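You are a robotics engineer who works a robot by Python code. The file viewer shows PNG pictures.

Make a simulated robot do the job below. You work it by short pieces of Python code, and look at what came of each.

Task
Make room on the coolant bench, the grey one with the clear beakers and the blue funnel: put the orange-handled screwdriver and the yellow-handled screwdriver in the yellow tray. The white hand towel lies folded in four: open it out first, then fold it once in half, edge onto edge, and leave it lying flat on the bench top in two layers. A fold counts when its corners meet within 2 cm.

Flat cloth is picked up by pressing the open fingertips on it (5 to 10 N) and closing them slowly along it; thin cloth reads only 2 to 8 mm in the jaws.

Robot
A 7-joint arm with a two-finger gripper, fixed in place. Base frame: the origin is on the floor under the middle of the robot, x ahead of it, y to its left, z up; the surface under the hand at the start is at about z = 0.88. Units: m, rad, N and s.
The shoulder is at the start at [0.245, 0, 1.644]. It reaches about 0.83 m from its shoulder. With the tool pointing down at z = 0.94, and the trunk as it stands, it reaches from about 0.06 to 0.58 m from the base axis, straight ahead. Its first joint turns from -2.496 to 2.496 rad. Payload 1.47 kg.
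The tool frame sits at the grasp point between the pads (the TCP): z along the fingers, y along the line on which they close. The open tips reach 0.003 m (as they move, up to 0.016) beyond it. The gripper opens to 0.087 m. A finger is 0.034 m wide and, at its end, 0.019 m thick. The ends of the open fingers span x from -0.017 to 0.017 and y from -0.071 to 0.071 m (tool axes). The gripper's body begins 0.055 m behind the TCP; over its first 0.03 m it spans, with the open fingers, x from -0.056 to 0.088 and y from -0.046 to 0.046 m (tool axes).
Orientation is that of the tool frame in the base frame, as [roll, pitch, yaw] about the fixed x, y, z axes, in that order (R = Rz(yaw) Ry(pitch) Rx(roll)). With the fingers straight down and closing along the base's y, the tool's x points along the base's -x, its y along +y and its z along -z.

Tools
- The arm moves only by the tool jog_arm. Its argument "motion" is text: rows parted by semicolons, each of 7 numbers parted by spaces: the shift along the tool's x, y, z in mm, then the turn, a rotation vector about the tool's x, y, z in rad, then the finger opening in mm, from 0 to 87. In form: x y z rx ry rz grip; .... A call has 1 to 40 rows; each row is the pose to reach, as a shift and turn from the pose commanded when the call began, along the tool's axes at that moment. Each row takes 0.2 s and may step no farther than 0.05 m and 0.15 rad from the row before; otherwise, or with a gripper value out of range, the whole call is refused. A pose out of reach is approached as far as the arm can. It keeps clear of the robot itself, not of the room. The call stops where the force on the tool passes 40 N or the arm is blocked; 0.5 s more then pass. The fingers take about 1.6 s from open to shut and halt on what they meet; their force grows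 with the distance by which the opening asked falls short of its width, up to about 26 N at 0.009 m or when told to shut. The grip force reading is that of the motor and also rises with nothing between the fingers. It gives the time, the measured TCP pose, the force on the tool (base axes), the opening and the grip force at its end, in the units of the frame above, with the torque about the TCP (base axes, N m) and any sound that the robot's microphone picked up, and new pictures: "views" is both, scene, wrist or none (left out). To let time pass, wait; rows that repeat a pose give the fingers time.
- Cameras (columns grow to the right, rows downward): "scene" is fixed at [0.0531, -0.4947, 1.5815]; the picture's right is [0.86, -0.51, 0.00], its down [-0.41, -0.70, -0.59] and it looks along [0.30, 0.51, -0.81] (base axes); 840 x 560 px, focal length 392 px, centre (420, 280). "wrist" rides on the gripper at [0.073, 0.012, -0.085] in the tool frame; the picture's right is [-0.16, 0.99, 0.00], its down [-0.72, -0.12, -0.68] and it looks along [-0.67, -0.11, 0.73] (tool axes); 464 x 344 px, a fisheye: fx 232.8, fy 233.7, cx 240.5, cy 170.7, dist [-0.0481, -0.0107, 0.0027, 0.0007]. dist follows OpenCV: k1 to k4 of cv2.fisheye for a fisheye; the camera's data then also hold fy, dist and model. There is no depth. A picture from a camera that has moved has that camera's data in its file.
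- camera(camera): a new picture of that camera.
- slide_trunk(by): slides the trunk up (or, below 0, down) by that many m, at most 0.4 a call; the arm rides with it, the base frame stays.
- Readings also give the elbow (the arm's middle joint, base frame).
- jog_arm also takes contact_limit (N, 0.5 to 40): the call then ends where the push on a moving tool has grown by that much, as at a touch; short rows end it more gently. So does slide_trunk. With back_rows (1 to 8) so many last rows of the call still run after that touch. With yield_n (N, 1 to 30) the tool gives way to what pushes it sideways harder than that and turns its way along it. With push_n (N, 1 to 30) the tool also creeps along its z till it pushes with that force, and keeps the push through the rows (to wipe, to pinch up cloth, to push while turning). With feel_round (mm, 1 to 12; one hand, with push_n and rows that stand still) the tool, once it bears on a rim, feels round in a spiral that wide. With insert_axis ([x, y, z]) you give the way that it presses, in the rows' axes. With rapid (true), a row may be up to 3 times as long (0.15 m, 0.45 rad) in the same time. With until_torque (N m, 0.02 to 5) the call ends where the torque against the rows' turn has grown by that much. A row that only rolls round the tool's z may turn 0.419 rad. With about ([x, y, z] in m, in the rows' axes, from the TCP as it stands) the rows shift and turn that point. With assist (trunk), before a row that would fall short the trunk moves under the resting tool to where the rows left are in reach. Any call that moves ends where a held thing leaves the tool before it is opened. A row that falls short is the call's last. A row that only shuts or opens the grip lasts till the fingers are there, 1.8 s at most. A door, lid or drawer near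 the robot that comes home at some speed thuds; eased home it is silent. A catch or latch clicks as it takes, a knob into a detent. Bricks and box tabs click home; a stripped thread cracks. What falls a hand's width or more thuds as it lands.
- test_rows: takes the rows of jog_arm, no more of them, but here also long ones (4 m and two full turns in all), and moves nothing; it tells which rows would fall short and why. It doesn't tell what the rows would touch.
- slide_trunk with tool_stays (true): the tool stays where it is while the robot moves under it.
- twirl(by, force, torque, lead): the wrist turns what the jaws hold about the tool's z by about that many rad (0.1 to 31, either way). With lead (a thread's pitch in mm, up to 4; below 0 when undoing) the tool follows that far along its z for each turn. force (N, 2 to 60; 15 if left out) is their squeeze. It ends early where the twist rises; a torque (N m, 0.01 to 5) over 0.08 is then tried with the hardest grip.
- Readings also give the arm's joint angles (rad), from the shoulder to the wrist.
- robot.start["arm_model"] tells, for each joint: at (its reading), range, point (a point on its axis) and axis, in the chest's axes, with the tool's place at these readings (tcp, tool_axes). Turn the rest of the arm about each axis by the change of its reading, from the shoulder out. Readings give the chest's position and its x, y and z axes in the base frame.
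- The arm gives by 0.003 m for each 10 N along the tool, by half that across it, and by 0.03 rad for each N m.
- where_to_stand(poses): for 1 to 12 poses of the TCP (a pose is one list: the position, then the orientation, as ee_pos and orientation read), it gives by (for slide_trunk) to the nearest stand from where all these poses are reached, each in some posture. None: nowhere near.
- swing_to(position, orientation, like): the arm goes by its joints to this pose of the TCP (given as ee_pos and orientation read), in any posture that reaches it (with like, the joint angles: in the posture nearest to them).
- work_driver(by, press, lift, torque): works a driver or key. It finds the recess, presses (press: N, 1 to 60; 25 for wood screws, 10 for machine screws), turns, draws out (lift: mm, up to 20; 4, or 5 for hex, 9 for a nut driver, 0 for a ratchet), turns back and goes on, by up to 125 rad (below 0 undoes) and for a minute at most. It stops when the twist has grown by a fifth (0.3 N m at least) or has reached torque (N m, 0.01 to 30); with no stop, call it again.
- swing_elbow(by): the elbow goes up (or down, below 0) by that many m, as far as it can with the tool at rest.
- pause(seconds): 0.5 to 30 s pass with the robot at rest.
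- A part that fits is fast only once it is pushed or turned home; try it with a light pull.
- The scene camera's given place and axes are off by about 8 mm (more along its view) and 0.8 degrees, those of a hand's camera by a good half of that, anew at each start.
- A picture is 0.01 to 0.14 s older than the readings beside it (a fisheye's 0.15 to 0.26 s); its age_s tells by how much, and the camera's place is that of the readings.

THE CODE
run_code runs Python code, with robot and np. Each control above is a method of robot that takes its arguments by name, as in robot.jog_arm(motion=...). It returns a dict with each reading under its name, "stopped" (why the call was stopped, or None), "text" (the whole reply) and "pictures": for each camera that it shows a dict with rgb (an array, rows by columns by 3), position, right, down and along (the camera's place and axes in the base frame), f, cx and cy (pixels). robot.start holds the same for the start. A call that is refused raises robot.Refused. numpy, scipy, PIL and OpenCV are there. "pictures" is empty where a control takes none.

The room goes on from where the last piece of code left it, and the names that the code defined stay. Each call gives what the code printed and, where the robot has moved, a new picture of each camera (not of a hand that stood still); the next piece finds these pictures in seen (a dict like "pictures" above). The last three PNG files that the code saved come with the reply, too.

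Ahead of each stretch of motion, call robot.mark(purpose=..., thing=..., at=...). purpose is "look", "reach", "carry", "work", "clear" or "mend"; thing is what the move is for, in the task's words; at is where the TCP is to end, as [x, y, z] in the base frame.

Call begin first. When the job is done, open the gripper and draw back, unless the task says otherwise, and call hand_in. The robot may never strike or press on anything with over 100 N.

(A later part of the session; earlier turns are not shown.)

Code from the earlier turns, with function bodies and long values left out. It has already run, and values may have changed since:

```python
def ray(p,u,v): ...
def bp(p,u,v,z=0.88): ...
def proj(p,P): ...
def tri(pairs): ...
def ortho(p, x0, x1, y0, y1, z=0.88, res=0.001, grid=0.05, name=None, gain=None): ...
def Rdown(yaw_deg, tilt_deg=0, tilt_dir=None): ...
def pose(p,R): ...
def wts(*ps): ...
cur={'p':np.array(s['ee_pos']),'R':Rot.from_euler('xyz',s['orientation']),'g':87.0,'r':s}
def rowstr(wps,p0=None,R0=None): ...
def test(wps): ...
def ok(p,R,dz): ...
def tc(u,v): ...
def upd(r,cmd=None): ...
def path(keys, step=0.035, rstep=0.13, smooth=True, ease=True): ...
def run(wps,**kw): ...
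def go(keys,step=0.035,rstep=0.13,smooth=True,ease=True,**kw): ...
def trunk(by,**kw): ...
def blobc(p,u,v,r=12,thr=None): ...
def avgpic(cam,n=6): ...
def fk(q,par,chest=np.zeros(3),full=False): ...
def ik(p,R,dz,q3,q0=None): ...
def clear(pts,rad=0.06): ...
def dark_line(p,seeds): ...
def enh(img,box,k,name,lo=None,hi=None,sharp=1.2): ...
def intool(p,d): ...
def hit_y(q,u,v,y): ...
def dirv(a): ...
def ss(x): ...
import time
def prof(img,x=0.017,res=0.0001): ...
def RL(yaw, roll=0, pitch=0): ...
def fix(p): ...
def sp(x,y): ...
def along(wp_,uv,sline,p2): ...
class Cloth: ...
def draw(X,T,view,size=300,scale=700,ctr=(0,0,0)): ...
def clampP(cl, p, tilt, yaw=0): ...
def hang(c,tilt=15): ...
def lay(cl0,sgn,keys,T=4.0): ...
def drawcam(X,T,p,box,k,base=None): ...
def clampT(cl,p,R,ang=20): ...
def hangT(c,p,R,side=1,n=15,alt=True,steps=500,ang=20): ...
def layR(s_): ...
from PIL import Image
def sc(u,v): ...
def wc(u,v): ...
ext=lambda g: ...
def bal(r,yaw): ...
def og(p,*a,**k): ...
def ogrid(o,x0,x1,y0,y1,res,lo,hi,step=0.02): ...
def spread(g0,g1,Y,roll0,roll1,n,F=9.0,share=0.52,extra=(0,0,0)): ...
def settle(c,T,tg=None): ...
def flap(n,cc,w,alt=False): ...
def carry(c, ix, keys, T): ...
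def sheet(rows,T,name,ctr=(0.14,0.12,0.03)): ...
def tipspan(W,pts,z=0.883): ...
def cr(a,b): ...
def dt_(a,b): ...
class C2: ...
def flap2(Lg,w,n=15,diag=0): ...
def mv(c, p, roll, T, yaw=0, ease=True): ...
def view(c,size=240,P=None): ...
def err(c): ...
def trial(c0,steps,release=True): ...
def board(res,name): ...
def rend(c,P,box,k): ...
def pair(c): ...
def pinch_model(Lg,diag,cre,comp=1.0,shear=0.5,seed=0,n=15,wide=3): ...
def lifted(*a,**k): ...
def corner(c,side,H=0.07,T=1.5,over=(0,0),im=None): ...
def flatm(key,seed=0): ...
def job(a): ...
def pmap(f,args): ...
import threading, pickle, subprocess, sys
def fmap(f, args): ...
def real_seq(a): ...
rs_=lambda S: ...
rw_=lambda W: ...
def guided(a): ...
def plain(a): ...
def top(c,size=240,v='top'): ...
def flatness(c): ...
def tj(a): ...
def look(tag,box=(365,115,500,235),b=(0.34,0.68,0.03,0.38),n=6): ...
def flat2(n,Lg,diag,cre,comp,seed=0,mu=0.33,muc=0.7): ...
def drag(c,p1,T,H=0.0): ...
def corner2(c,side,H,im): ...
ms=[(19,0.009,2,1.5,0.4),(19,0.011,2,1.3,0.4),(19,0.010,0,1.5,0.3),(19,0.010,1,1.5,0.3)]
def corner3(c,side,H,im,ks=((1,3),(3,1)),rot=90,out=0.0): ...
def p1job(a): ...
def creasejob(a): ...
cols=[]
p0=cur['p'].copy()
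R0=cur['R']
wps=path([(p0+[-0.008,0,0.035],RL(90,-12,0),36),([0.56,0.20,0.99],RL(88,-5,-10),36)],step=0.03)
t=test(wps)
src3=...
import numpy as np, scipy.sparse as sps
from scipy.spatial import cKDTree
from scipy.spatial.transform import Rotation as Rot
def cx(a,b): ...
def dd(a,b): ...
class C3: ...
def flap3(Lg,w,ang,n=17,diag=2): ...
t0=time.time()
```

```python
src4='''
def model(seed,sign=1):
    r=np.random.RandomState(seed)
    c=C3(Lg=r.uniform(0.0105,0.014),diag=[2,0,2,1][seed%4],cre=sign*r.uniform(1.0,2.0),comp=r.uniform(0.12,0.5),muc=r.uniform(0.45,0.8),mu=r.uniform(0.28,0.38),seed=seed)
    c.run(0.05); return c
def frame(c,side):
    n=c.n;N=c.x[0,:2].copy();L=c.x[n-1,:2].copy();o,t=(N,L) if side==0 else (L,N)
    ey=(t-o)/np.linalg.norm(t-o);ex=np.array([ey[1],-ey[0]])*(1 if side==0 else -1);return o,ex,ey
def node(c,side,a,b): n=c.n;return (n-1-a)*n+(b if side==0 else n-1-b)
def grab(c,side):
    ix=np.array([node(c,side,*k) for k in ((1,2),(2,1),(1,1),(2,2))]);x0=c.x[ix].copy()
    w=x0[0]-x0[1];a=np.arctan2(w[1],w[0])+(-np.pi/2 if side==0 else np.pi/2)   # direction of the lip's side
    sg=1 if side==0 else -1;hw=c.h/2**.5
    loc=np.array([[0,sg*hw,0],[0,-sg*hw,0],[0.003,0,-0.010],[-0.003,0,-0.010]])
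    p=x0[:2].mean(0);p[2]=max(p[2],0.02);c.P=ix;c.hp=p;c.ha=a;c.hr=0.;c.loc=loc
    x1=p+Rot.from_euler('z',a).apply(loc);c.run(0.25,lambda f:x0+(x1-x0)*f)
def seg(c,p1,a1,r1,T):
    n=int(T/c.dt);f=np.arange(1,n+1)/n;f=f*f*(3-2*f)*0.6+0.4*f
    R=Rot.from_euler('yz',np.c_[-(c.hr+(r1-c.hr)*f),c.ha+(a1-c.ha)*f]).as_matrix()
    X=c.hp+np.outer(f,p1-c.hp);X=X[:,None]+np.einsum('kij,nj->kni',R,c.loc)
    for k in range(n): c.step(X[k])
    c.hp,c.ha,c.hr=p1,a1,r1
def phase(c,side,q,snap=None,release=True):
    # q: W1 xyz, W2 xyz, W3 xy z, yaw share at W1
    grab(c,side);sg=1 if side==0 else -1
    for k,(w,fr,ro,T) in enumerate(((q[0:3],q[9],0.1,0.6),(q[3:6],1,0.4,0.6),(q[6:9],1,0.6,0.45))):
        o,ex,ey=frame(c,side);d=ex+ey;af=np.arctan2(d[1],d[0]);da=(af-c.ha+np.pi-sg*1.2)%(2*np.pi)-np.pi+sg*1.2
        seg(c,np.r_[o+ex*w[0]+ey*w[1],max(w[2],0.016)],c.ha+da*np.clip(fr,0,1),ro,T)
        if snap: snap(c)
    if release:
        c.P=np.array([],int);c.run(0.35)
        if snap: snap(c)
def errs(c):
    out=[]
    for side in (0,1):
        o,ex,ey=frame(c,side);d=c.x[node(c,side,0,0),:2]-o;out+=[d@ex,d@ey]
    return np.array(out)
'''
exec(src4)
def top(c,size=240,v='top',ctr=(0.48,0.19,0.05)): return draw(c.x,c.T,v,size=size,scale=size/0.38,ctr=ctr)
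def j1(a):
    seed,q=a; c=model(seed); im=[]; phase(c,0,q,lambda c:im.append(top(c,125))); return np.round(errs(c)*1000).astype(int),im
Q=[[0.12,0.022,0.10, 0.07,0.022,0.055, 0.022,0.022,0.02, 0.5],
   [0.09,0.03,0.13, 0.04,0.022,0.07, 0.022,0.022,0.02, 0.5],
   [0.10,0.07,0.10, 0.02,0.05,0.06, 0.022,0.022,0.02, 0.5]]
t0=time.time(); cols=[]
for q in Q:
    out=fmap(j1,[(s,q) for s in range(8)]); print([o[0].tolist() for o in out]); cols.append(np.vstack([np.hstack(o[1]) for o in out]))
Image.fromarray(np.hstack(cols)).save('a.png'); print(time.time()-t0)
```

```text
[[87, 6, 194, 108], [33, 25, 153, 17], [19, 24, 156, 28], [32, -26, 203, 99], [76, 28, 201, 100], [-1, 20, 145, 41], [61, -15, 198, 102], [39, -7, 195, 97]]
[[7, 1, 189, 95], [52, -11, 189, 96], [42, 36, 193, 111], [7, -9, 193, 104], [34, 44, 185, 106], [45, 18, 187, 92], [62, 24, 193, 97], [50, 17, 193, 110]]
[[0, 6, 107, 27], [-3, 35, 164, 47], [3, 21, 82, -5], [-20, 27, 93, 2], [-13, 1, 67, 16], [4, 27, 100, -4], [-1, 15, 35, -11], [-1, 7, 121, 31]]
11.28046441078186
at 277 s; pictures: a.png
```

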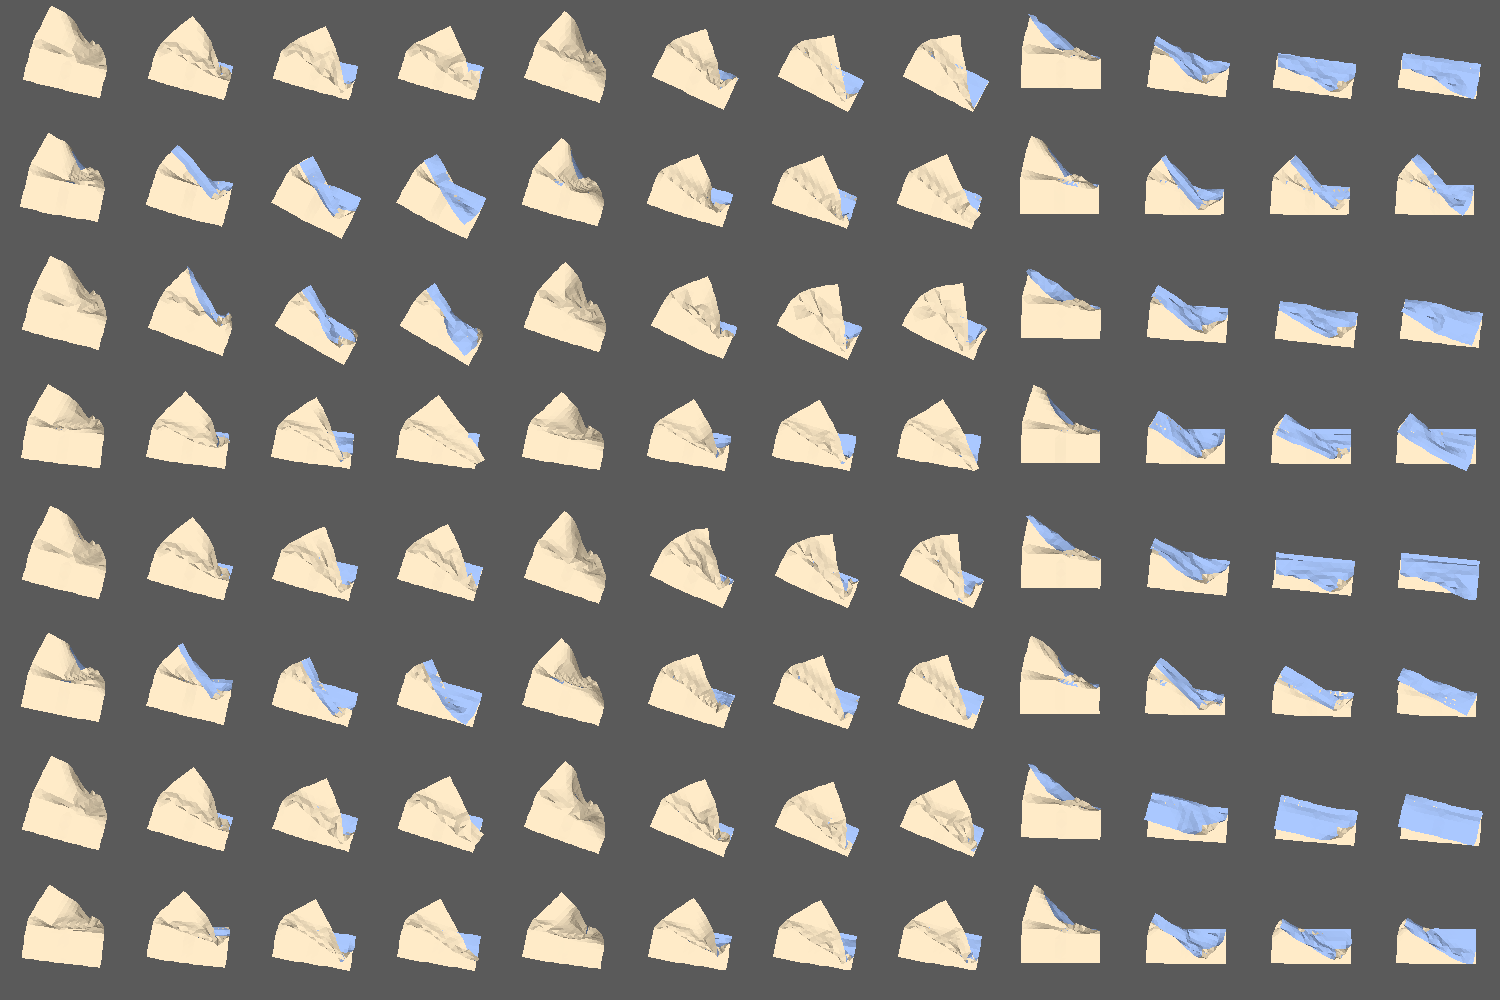

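```python
src5='''
def single(c,q,snap=None,side=0):
    grab(c,side);sg=1 if side==0 else -1
    W=[q[0:3],q[3:6],q[6:9],q[9:12],[q[12],q[13],0.02]];prev=None
    for k,w in enumerate(W):
        o,ex,ey=frame(c,side);d=ex+ey;af=np.arctan2(d[1],d[0]);da=(af-c.ha+np.pi-sg*1.2)%(2*np.pi)-np.pi+sg*1.2
        p=np.r_[o+ex*w[0]+ey*w[1],max(w[2],0.02)]
        seg(c,p,c.ha+da*[0.5,1,1,1,1][k],[0.1,0.4,0.6,0.6,0.6][k],0.15+np.linalg.norm(p-c.hp)/0.25)
        if snap: snap(c)
    c.P=np.array([],int);c.run(0.35)
    if snap: snap(c)
def cost(c):
    e=errs(c)*1000;a,b=np.hypot(e[0],e[1]),np.hypot(e[2],e[3]);n=c.n
    N,L=c.x[0,:2],c.x[n-1,:2];w=238-np.linalg.norm(N-L)*1000
    mvd=(np.linalg.norm(N-[0.40,0.082])+np.linalg.norm(L-[0.40,0.32]))*1000
    f=lambda v:60*np.log1p(v/60)
    return f(a)+f(b)+0.5*max(w,0)+0.3*max(c.x[:,2].max()*1000-20,0)+0.05*mvd
'''
exec(src5)
opt='''
import sys,pickle,os,multiprocessing as mp
def ev(a):
    q,seed,sign=a
    try:
        c=model(seed,sign);single(c,q);v=cost(c);return (v if np.isfinite(v) else 250.,errs(c))
    except Exception as e: return 250.,np.zeros(4)
if __name__=='__main__':
    cfg=pickle.load(open(sys.argv[1],'rb'));m=np.array(cfg['m']);sd=np.array(cfg['sd']);rs=np.random.RandomState(cfg.get('seed',0));hist=[]
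    C=np.diag(sd**2)
    with mp.Pool(2) as P:
        for g in range(cfg['gens']):
            Z=rs.multivariate_normal(np.zeros(len(m)),C,10);Qs=np.vstack([m+Z,m-Z]);seeds=[1000+4*g+k for k in range(4)]
            R=P.map(ev,[(q,s,cfg['sign']) for q in Qs for s in seeds],2);F=np.array([r[0] for r in R]).reshape(len(Qs),-1).mean(1)
            o=np.argsort(F)[:7];w=np.log(7.5)-np.log(np.arange(1,8));w/=w.sum();D=Qs[o]-m
            C=0.88*C+0.12*(D.T*w)@D;m=m+0.8*w@D
            hist.append((m.copy(),np.sqrt(np.diag(C)),F.mean(),F.min(),Qs,F));pickle.dump(hist,open(sys.argv[2]+'.t','wb'));os.replace(sys.argv[2]+'.t',sys.argv[2])
            if os.path.exists('stop'): break
'''
open('opt1.py','w').write(src3+src4+src5+opt)
m0=[0.10,0.07,0.10, 0.0,0.05,0.08, -0.02,0.0,0.05, 0.015,0.01,0.04, 0.022,0.022]
sd=[0.025,0.025,0.02, 0.025,0.025,0.02, 0.025,0.025,0.02, 0.02,0.02,0.015, 0.006,0.006]
pickle.dump(dict(m=m0,sd=sd,gens=40,sign=1),open('cfg1.pk','wb'))
env=dict(os.environ,OMP_NUM_THREADS='1',OPENBLAS_NUM_THREADS='1')
def j2(a):
    seed,q,sign=a; c=model(seed,sign); im=[]; single(c,q,lambda c:im.append(top(c,150))); return np.round(errs(c)*1000).astype(int),im,cost(c)
t0=time.time(); out=fmap(j2,[(s,m0,1) for s in range(8)]); print([(o[0].tolist(),round(o[2])) for o in out],time.time()-t0)
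Image.fromarray(np.vstack([np.hstack(o[1]) for o in out])).save('a.png')
proc=subprocess.Popen([sys.executable,'opt1.py','cfg1.pk','h1.pk'],env=env,stdout=open('o.log','w'),stderr=subprocess.STDOUT)
```

```text
[([-27, -15, 36, 28], 64), ([12, 30, 97, 40], 90), ([-27, -7, 75, 46], 82), ([-19, -16, 137, 91], 104), ([-7, -19, -47, 24], 62), ([37, 11, 92, 35], 92), ([-18, -9, -36, 10], 53), ([-20, -15, 58, 42], 72)] 6.542957067489624
at 277 s; pictures: a.png
```

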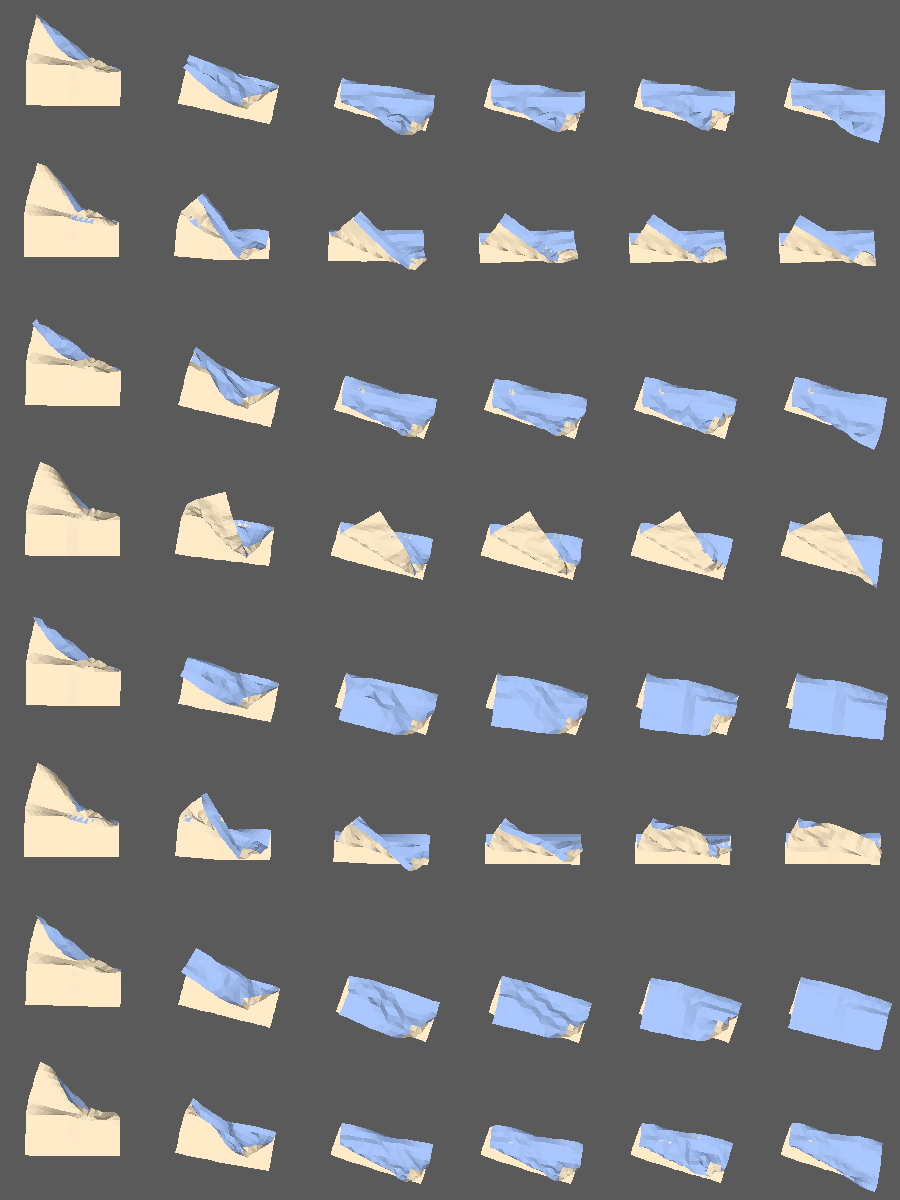

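```python
def prog(f='h1.pk',last=4):
    if not os.path.exists(f): print('none',open('o.log').read()[-500:]); return None
    h=pickle.load(open(f,'rb'))
    for g in range(max(0,len(h)-last),len(h)): print(g,round(h[g][2],1),round(h[g][3],1),np.round(h[g][0]*1000).astype(int).tolist())
    print('sd',np.round(h[-1][1]*1000).astype(int).tolist(),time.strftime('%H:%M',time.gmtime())); return h
time.sleep(100); h=prog()
```

```text
0 96.1 58.7 [80, 86, 95, 26, 56, 91, -25, 0, 48, 9, 15, 40, 24, 22]
1 74.7 49.4 [81, 108, 93, 38, 62, 86, -18, -3, 56, 6, 11, 36, 22, 23]
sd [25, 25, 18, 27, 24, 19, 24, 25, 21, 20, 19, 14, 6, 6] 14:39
at 277 s; pictures: none, as the robot has not moved
```

```python
time.sleep(280); h=prog()
```

```text
4 64.5 29.7 [90, 102, 86, 50, 81, 59, 15, 47, 78, 11, 46, 29, 18, 22]
5 57.1 35.6 [95, 101, 74, 60, 89, 57, 28, 75, 75, 13, 55, 32, 16, 22]
6 43.3 20.3 [97, 95, 74, 66, 74, 50, 38, 80, 72, 13, 62, 34, 20, 20]
7 44.9 25.4 [98, 108, 66, 53, 77, 50, 30, 89, 78, 14, 59, 33, 20, 20]
sd [26, 21, 19, 24, 24, 18, 23, 29, 19, 17, 18, 12, 6, 6] 14:44
at 277 s; pictures: none, as the robot has not moved
```

```python
time.sleep(560); h=prog(last=8)
```

```text
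11 54.8 36.7 [99, 103, 79, 39, 109, 41, 40, 83, 76, 0, 74, 22, 23, 19]
12 33.0 13.4 [111, 103, 84, 41, 116, 41, 56, 86, 63, -1, 76, 20, 23, 20]
13 30.2 13.1 [125, 106, 85, 46, 118, 41, 70, 89, 63, 0, 70, 15, 24, 23]
14 42.0 23.9 [119, 97, 79, 28, 129, 38, 54, 92, 65, -5, 72, 12, 22, 22]
15 30.9 17.9 [119, 99, 83, 24, 134, 33, 62, 111, 66, -9, 80, 9, 23, 21]
16 53.0 23.7 [111, 105, 86, 28, 133, 41, 61, 89, 66, -13, 79, 3, 24, 19]
17 44.6 22.2 [122, 102, 87, 25, 137, 32, 66, 91, 66, -13, 81, 3, 24, 20]
18 28.5 11.5 [132, 102, 86, 26, 144, 18, 76, 105, 70, -14, 84, -2, 24, 21]
sd [23, 16, 14, 26, 25, 22, 21, 28, 16, 11, 13, 10, 4, 4] 14:53
at 277 s; pictures: none, as the robot has not moved
```

```python
h=prog(last=2); qm=h[-1][0]
out=fmap(j2,[(s,qm,1) for s in range(8)]); print([(o[0].tolist(),round(o[2])) for o in out])
Image.fromarray(np.vstack([np.hstack(o[1]) for o in out])).save('a.png')
```

```text
18 28.5 11.5 [132, 102, 86, 26, 144, 18, 76, 105, 70, -14, 84, -2, 24, 21]
19 35.7 17.2 [130, 108, 89, 23, 150, 13, 80, 105, 84, -15, 84, -5, 26, 20]
sd [22, 16, 14, 24, 25, 21, 20, 28, 18, 11, 13, 10, 4, 4] 14:54
[([2, 1, 2, 0], 6), ([2, -2, 7, 2], 10), ([28, 25, 0, 1], 37), ([6, -6, -4, 7], 16), ([-1, -1, -3, 2], 6), ([-4, 8, 17, -7], 26), ([3, -8, -14, 9], 24), ([4, 2, 50, 4], 41)]
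at 277 s; pictures: a.png
```

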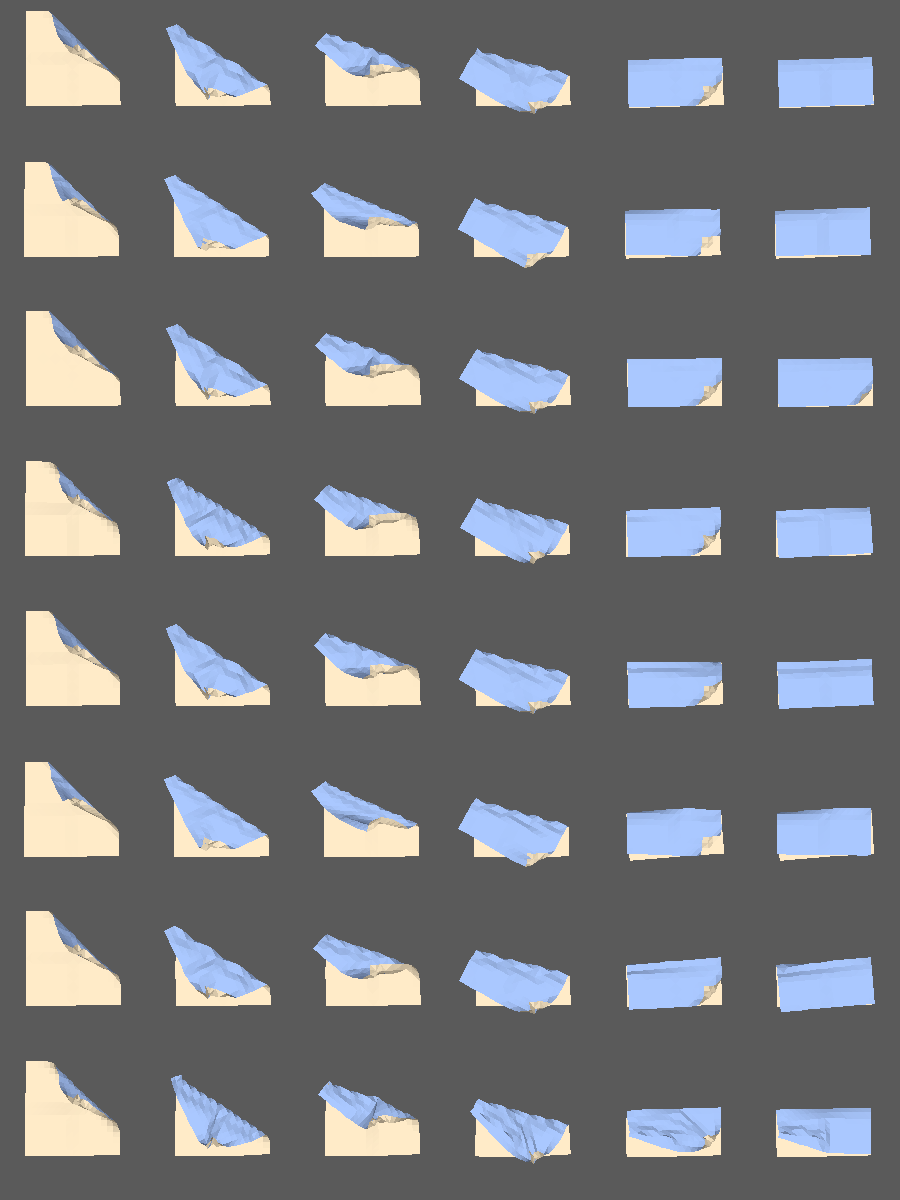

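```python
open('stop','w').close(); proc.wait(); os.remove('stop'); h1=prog(last=1)
src6='''
def model(seed,sign=1):
    r=np.random.RandomState(seed);fine=seed%4>=2
    c=C3(n=21 if fine else 17,dt=4e-4 if fine else 5e-4,Lg=r.uniform(0.009,0.012) if fine else r.uniform(0.0105,0.0135),diag=r.choice([2,2,0,1]),cre=sign*r.uniform(1.2,2.2),comp=r.uniform(0.12,0.5),muc=r.uniform(0.45,0.85),mu=r.uniform(0.28,0.38),seed=seed)
    u=c.uv-0.119;a,b=r.uniform(0,0.006),r.uniform(0,0.004)
    c.X[0]-=a*np.tanh(u[:,0]/0.014);c.X[1]-=b*np.tanh(u[:,1]/0.014)
    c.X[2]+=np.maximum(np.sqrt(a*0.028)*np.exp(-(u[:,0]/0.013)**2),np.sqrt(b*0.028)*np.exp(-(u[:,1]/0.013)**2))
    c.lp=np.linalg.norm(c.x[c.e0]-c.x[c.e1],axis=1);c.bend();c.damp=20;c.run(0.12);c.damp=2.5;c.noise=r.randn(6,3)*[0.005,0.005,0.003];return c
def grab(c,side):
    if c.n==17: ks=((1,2),(2,1),(1,1),(2,2));hw=c.h/2**.5;dz=0.010
    else: ks=((1,3),(3,1),(1,1),(3,3));hw=c.h*2**.5;dz=0.016
    ix=np.array([node(c,side,*k) for k in ks]);x0=c.x[ix].copy()
    w=x0[0]-x0[1];a=np.arctan2(w[1],w[0])+(-np.pi/2 if side==0 else np.pi/2);sg=1 if side==0 else -1
    loc=np.array([[0,sg*hw,0],[0,-sg*hw,0],[0.0045,0,-dz],[-0.0045,0,-dz]])
    p=x0[:2].mean(0);p[2]=max(p[2],0.024);c.P=ix;c.hp=p;c.ha=a;c.hr=0.;c.loc=loc
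    x1=p+Rot.from_euler('z',a).apply(loc);c.run(0.25,lambda f:x0+(x1-x0)*f)
def single(c,q,snap=None,side=0):
    grab(c,side);sg=1 if side==0 else -1
    W=[q[0:3],q[3:6],q[6:9],[q[9],q[10],0.028]]
    for k,w in enumerate(W):
        w=np.array(w)+c.noise[k]*(1 if k<3 else 0.4)
        o,ex,ey=frame(c,side);d=ex+ey;af=np.arctan2(d[1],d[0]);da=(af-c.ha+np.pi-sg*1.2)%(2*np.pi)-np.pi+sg*1.2
        p=np.r_[o+ex*w[0]+ey*w[1],max(w[2],0.028)]
        seg(c,p,c.ha+da*np.clip([q[11]*10,q[12]*10,q[13]*10,1][k],-0.3,1.3),[0.1,0.3,0.35,0.35][k],0.15+np.linalg.norm(p-c.hp)/0.18)
        if snap: snap(c)
    c.P=np.array([],int);c.run(0.35)
    if snap: snap(c)
'''
exec(src6)
open('opt2.py','w').write(src3+src4+src5+src6+opt.replace('C,10)','C,8)').replace('[:7]','[:6]').replace('7.5','6.5').replace('arange(1,8)','arange(1,7)'))
m0=[0.125,0.105,0.085, 0.025,0.135,0.05, -0.01,0.08,0.04, 0.025,0.021, 0.04,0.08,0.09]
sd=[0.02,0.02,0.016, 0.022,0.025,0.02, 0.016,0.018,0.016, 0.004,0.004, 0.025,0.025,0.02]
pickle.dump(dict(m=m0,sd=sd,gens=30,sign=1),open('cfg2.pk','wb'))
t0=time.time(); out=fmap(j2,[(s,m0,1) for s in range(8)]); print([(o[0].tolist(),round(o[2])) for o in out],time.time()-t0)
Image.fromarray(np.vstack([np.hstack(o[1]) for o in out])).save('a.png')
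proc=subprocess.Popen([sys.executable,'opt2.py','cfg2.pk','h2.pk'],env=env,stdout=open('o.log','w'),stderr=subprocess.STDOUT)
```

```text
20 32.7 14.8 [122, 109, 87, 30, 138, 14, 80, 97, 85, -7, 82, -6, 26, 19]
sd [21, 15, 14, 23, 24, 20, 19, 28, 17, 11, 12, 10, 4, 4] 14:55
[([2, 2, 0, 1], 5), ([47, 66, 20, -14], 75), ([-15, -5, -25, 6], 37), ([-10, -9, -28, 11], 39), ([-3, -12, -29, 14], 38), ([-13, 13, 15, -11], 35), ([-5, -13, -29, 14], 40), ([35, 45, -7, -1], 49)] 8.809529066085815
at 277 s; pictures: a.png
```

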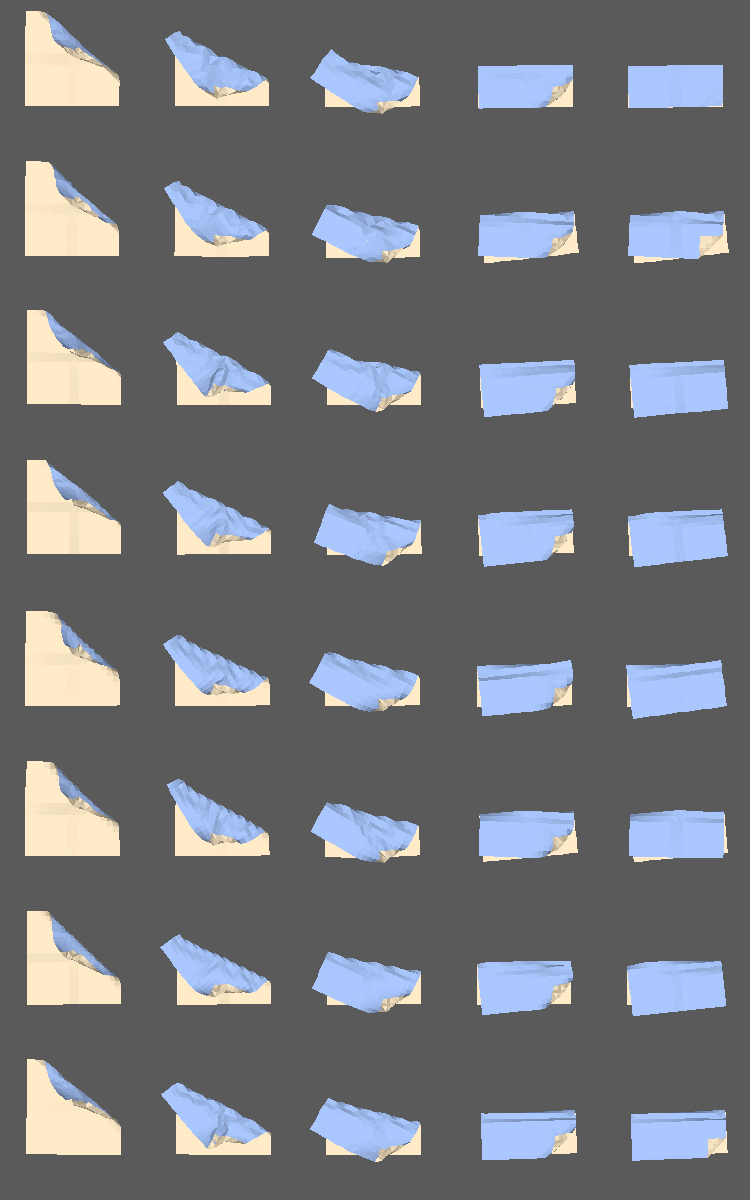

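```python
robot.mark(purpose='reach',thing='white hand towel',at=[0.515,0.236,0.897])
Y=-10; R1=RL(Y,0,0)
wps=path([([0.525,0.228,0.965],RL(15,0,-3),41),([0.515,0.236,0.925],R1,41),([0.515,0.236,0.912],R1,41)],step=0.025)
t=test(wps); print(t)
r=run(wps)
W59=avgpic('wrist',4); enh(W59['rgb'],(80,0,400,220),4,'c.png');
```

```text
every row is in reach
{'stopped': None, 'time': 280.7, 'ee_pos': [0.5168, 0.2343, 0.9121], 'orientation': [-3.141, 0.001, 2.96], 'wrist_force': [0.0, 0.0, 0.5], 'opening': 0.0423, 'gripper_force': 4.3, 'elbow': [0.3801, 0.1553, 1.17], 'joint angles': [-0.087, 0.124, -0.405, 0.23, -0.747, -0.49, 0.723], 'chest position': [-0.0008, 0.0001, 1.4355]}
['ft_torque: [0.0, 0.03, -0.01]', "joints allow a turn about the tool's z of: [2.269, -4.189]"]
at 281 s; pictures: scene, wrist, c.png
```

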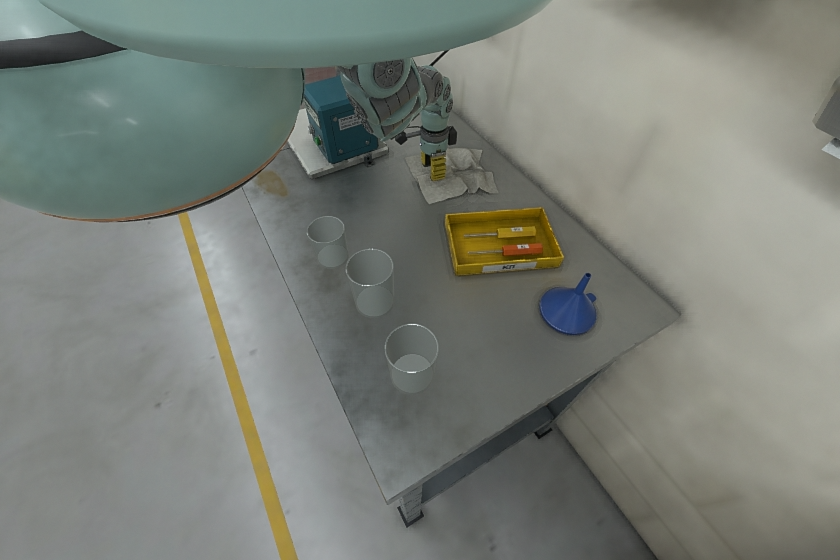

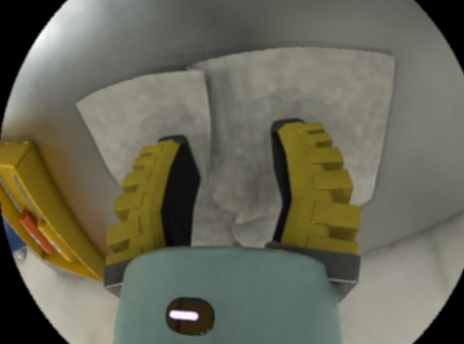

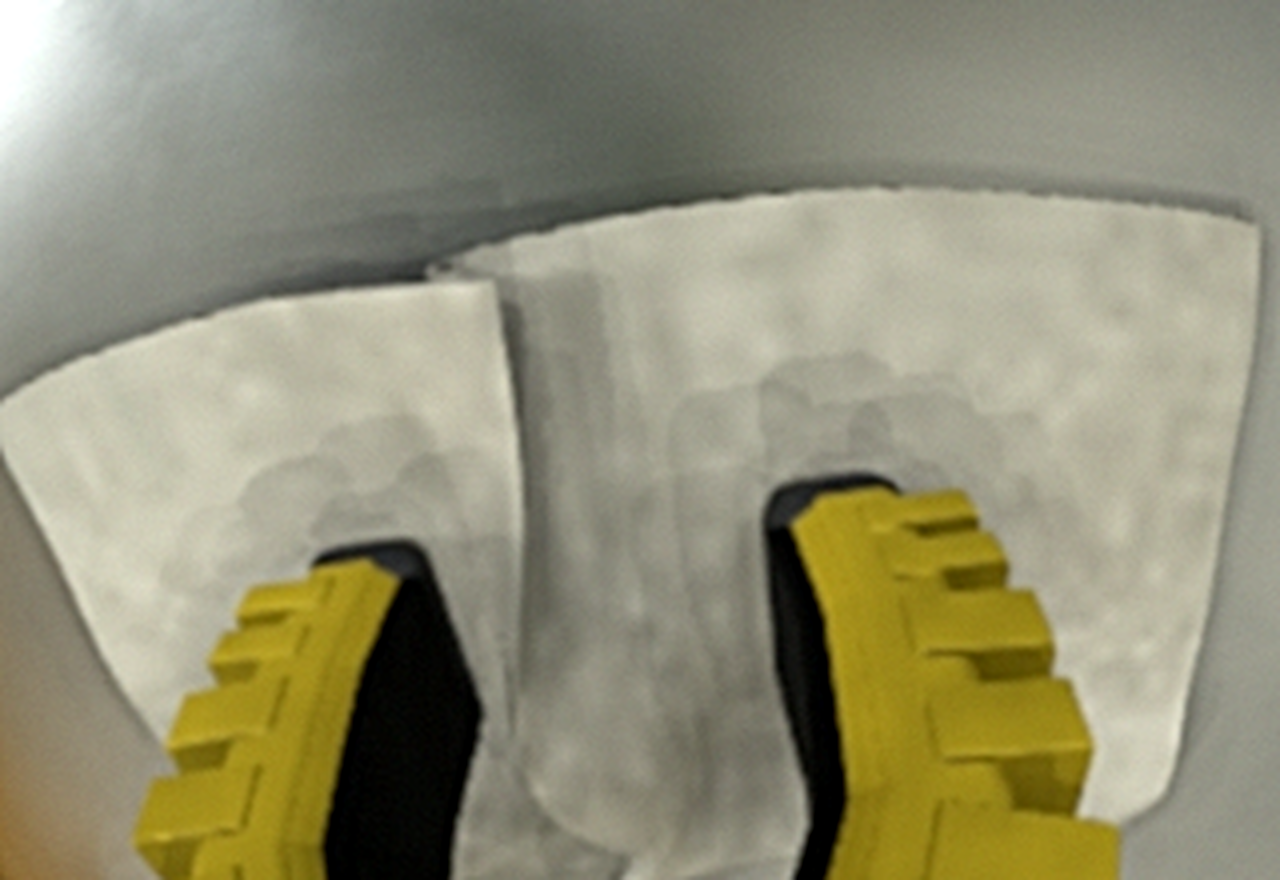

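```python
r=run([(np.array([0.5135,0.228,0.907]),R1,41),(np.array([0.5135,0.228,0.892]),R1,41)],contact_limit=4.0)
robot.mark(purpose='work',thing='white hand towel',at=[0.4445,0.203,0.888])
p0=cur['p'].copy()
r=run([(p0,R1,41)]*2,push_n=9.0); print(bal(r,Y))
r=spread(41,78,Y,0,0,6,share=-0.15); print(bal(r,Y))
look(60,box=(385,115,520,235),b=(0.40,0.72,0.03,0.38),n=4)
```

```text
{'stopped': "stopped in row 2: the force on the tool changed by as much as was asked; the commanded pose now lies on the row's line, as far along as the tool got", 'time': 282.4, 'ee_pos': [0.5138, 0.229, 0.8974], 'orientation': [-3.14, 0.001, 2.961], 'wrist_force': [-0.1, -0.8, 2.2], 'opening': 0.0423, 'gripper_force': 4.4, 'elbow': [0.3833, 0.1494, 1.1654], 'joint angles': [-0.07, 0.12, -0.387, 0.218, -0.726, -0.471, 0.724], 'chest position': [-0.0007, 0.0001, 1.4354]}
['ft_torque: [-0.03, 0.03, 0.01]', "joints allow a turn about the tool's z of: [2.269, -4.189]", "stopped in row 2: the force on the tool changed by as much as was asked; the commanded pose now lies on the row's line, as far along as the tool got"]
{'stopped': None, 'time': 283.0, 'ee_pos': [0.5151, 0.2278, 0.8974], 'orientation': [3.141, 0.003, 2.971], 'wrist_force': [-0.8, -1.4, 7.7], 'opening': 0.0429, 'gripper_force': 5.0, 'elbow': [0.3833, 0.1494, 1.1654], 'joint angles': [-0.068, 0.122, -0.387, 0.215, -0.723, -0.468, 0.721], 'chest position': [-0.0006, 0.0002, 1.4356]}
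['ft_torque: [-0.02, 0.07, 0.05]', "joints allow a turn about the tool's z of: [2.269, -4.189]"]
(7.7, np.float64(-0.004136562012588219))
{'stopped': None, 'time': 284.7, 'ee_pos': [0.5136, 0.2241, 0.8881], 'orientation': [-3.142, 0.002, 2.96], 'wrist_force': [-2.0, 0.6, 9.7], 'opening': 0.0797, 'gripper_force': 2.5, 'elbow': [0.3835, 0.144, 1.1611], 'joint angles': [-0.061, 0.12, -0.377, 0.209, -0.712, -0.459, 0.73], 'chest position': [-0.0005, 0.0003, 1.4356]}
['ft_torque: [-0.18, 0.05, 0.01]', "joints allow a turn about the tool's z of: [2.269, -4.189]"]
(9.7, np.float64(-0.01916987674490144))
at 285 s; pictures: scene, wrist, a.png, c.png, b.png
```

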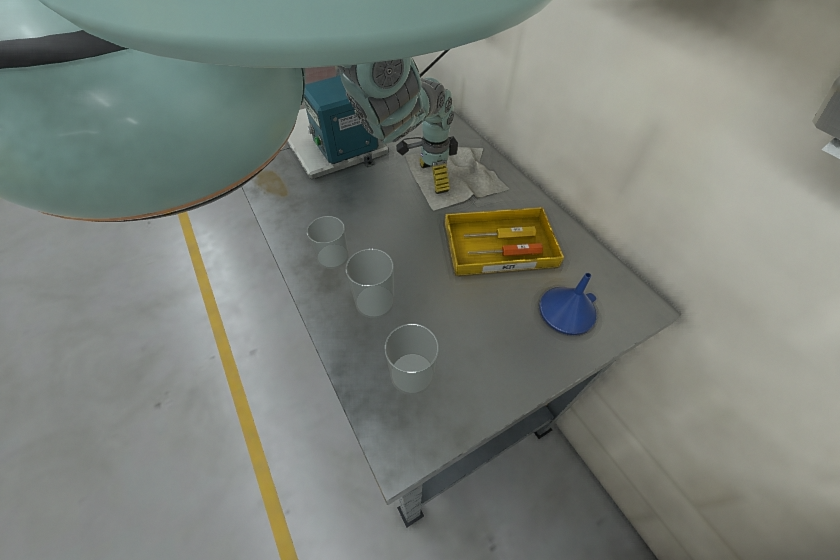

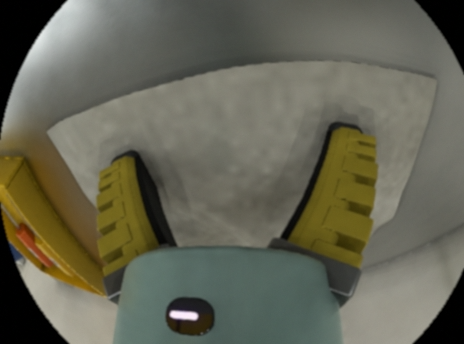

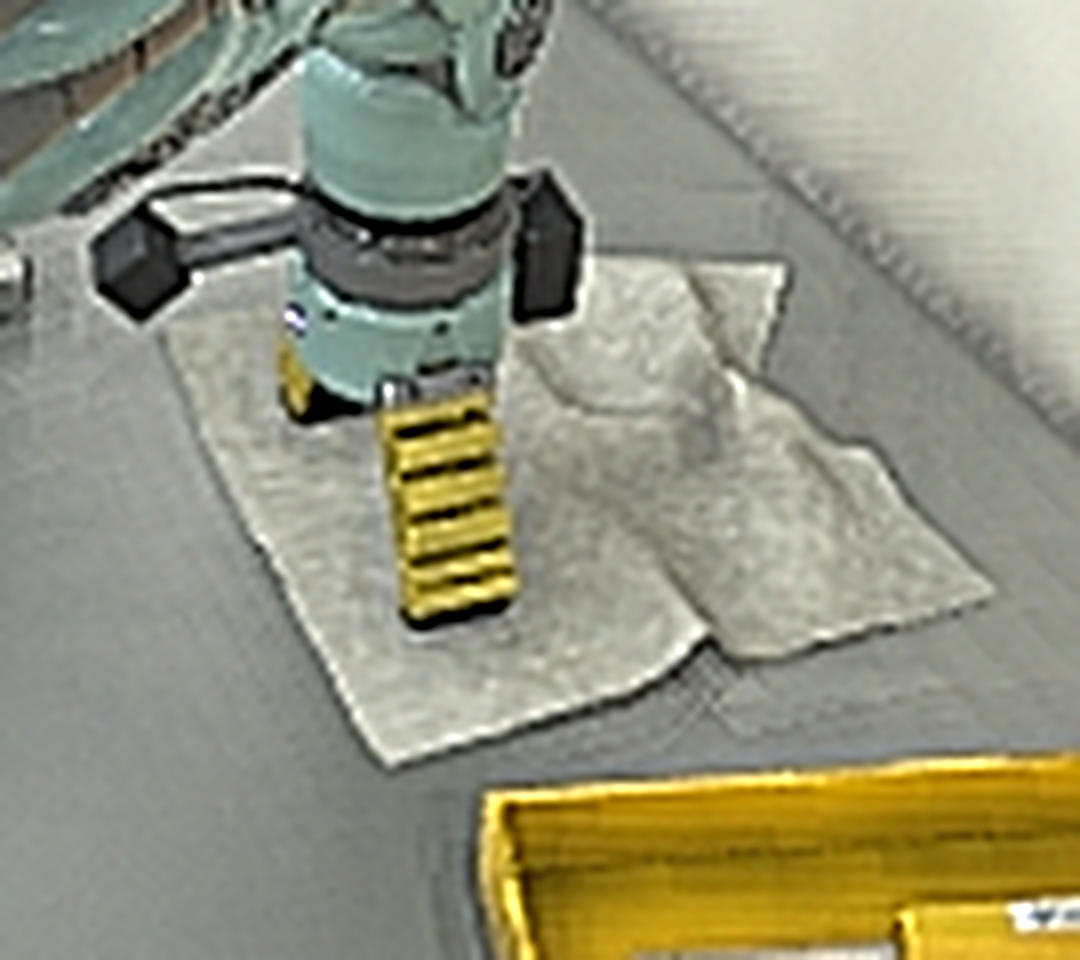

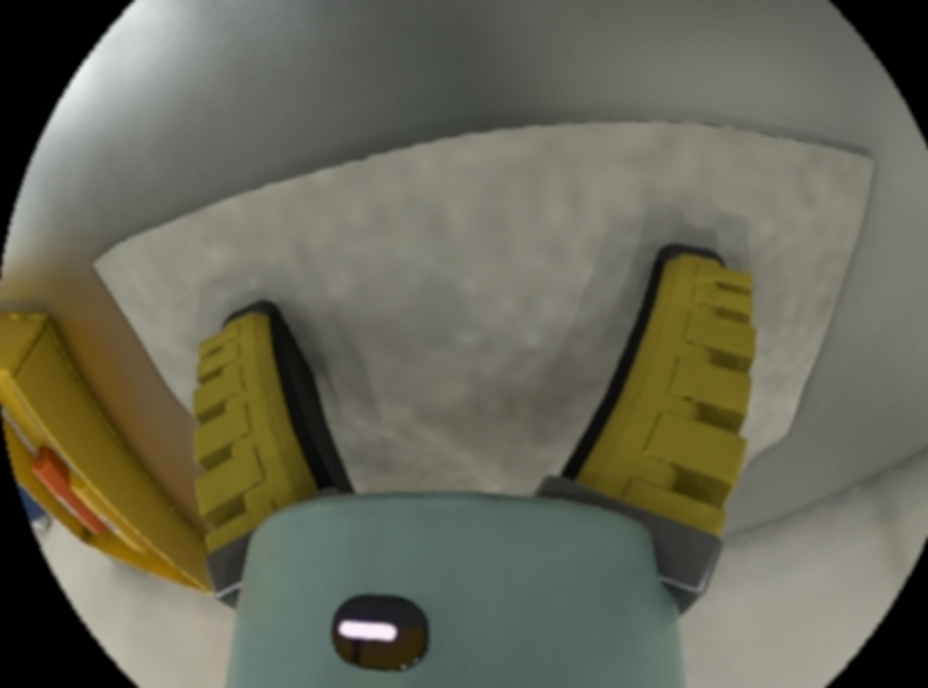

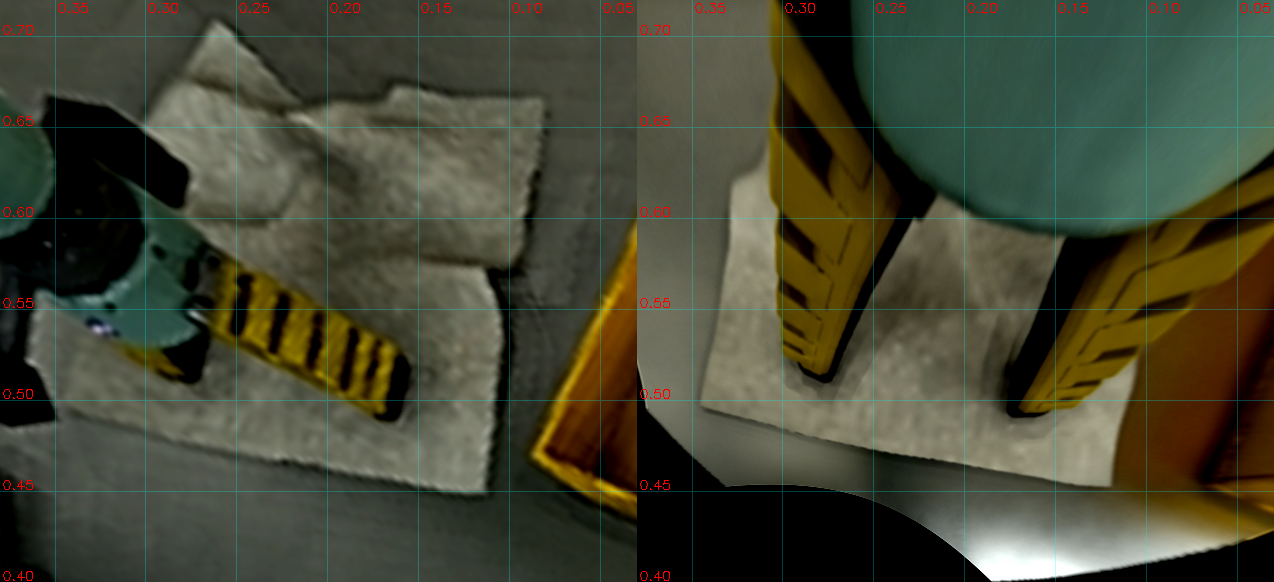

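```python
p0=cur['p'].copy(); p1=np.array([0.443,0.203,p0[2]])
fr=[0.1,0.24,0.38,0.52,0.66,0.8,0.92,1,1]
wps=[(p0+(p1-p0)*f,RL(-10+5*f,-0.2,0),78) for f in fr]
t=test(wps); print(t)
r=run(wps,push_n=8.0); print(bal(r,-5))
look(61,box=(370,120,505,240),b=(0.35,0.68,0.03,0.38),n=5); h=prog('h2.pk')
```

```text
every row is in reach
{'stopped': None, 'time': 286.8, 'ee_pos': [0.445, 0.2015, 0.8898], 'orientation': [3.141, -0.004, 3.061], 'wrist_force': [1.4, 0.7, 11.7], 'opening': 0.0802, 'gripper_force': 4.8, 'elbow': [0.2984, 0.1456, 1.149], 'joint angles': [-0.239, 0.002, -0.41, 0.349, -0.826, -0.489, 0.447], 'chest position': [0.0009, 0.0009, 1.4358]}
['ft_torque: [-0.07, 0.0, 0.0]', "joints allow a turn about the tool's z of: [2.618, -4.189]"]
(11.7, np.float64(-0.005960139219352324))
0 57.6 34.0 [132, 111, 84, 36, 138, 49, -2, 79, 40, 29, 21, 37, 78, 102]
sd [20, 19, 16, 22, 26, 20, 16, 17, 16, 4, 4, 25, 26, 20] 14:57
at 287 s; pictures: scene, wrist, a.png, c.png, b.png
```

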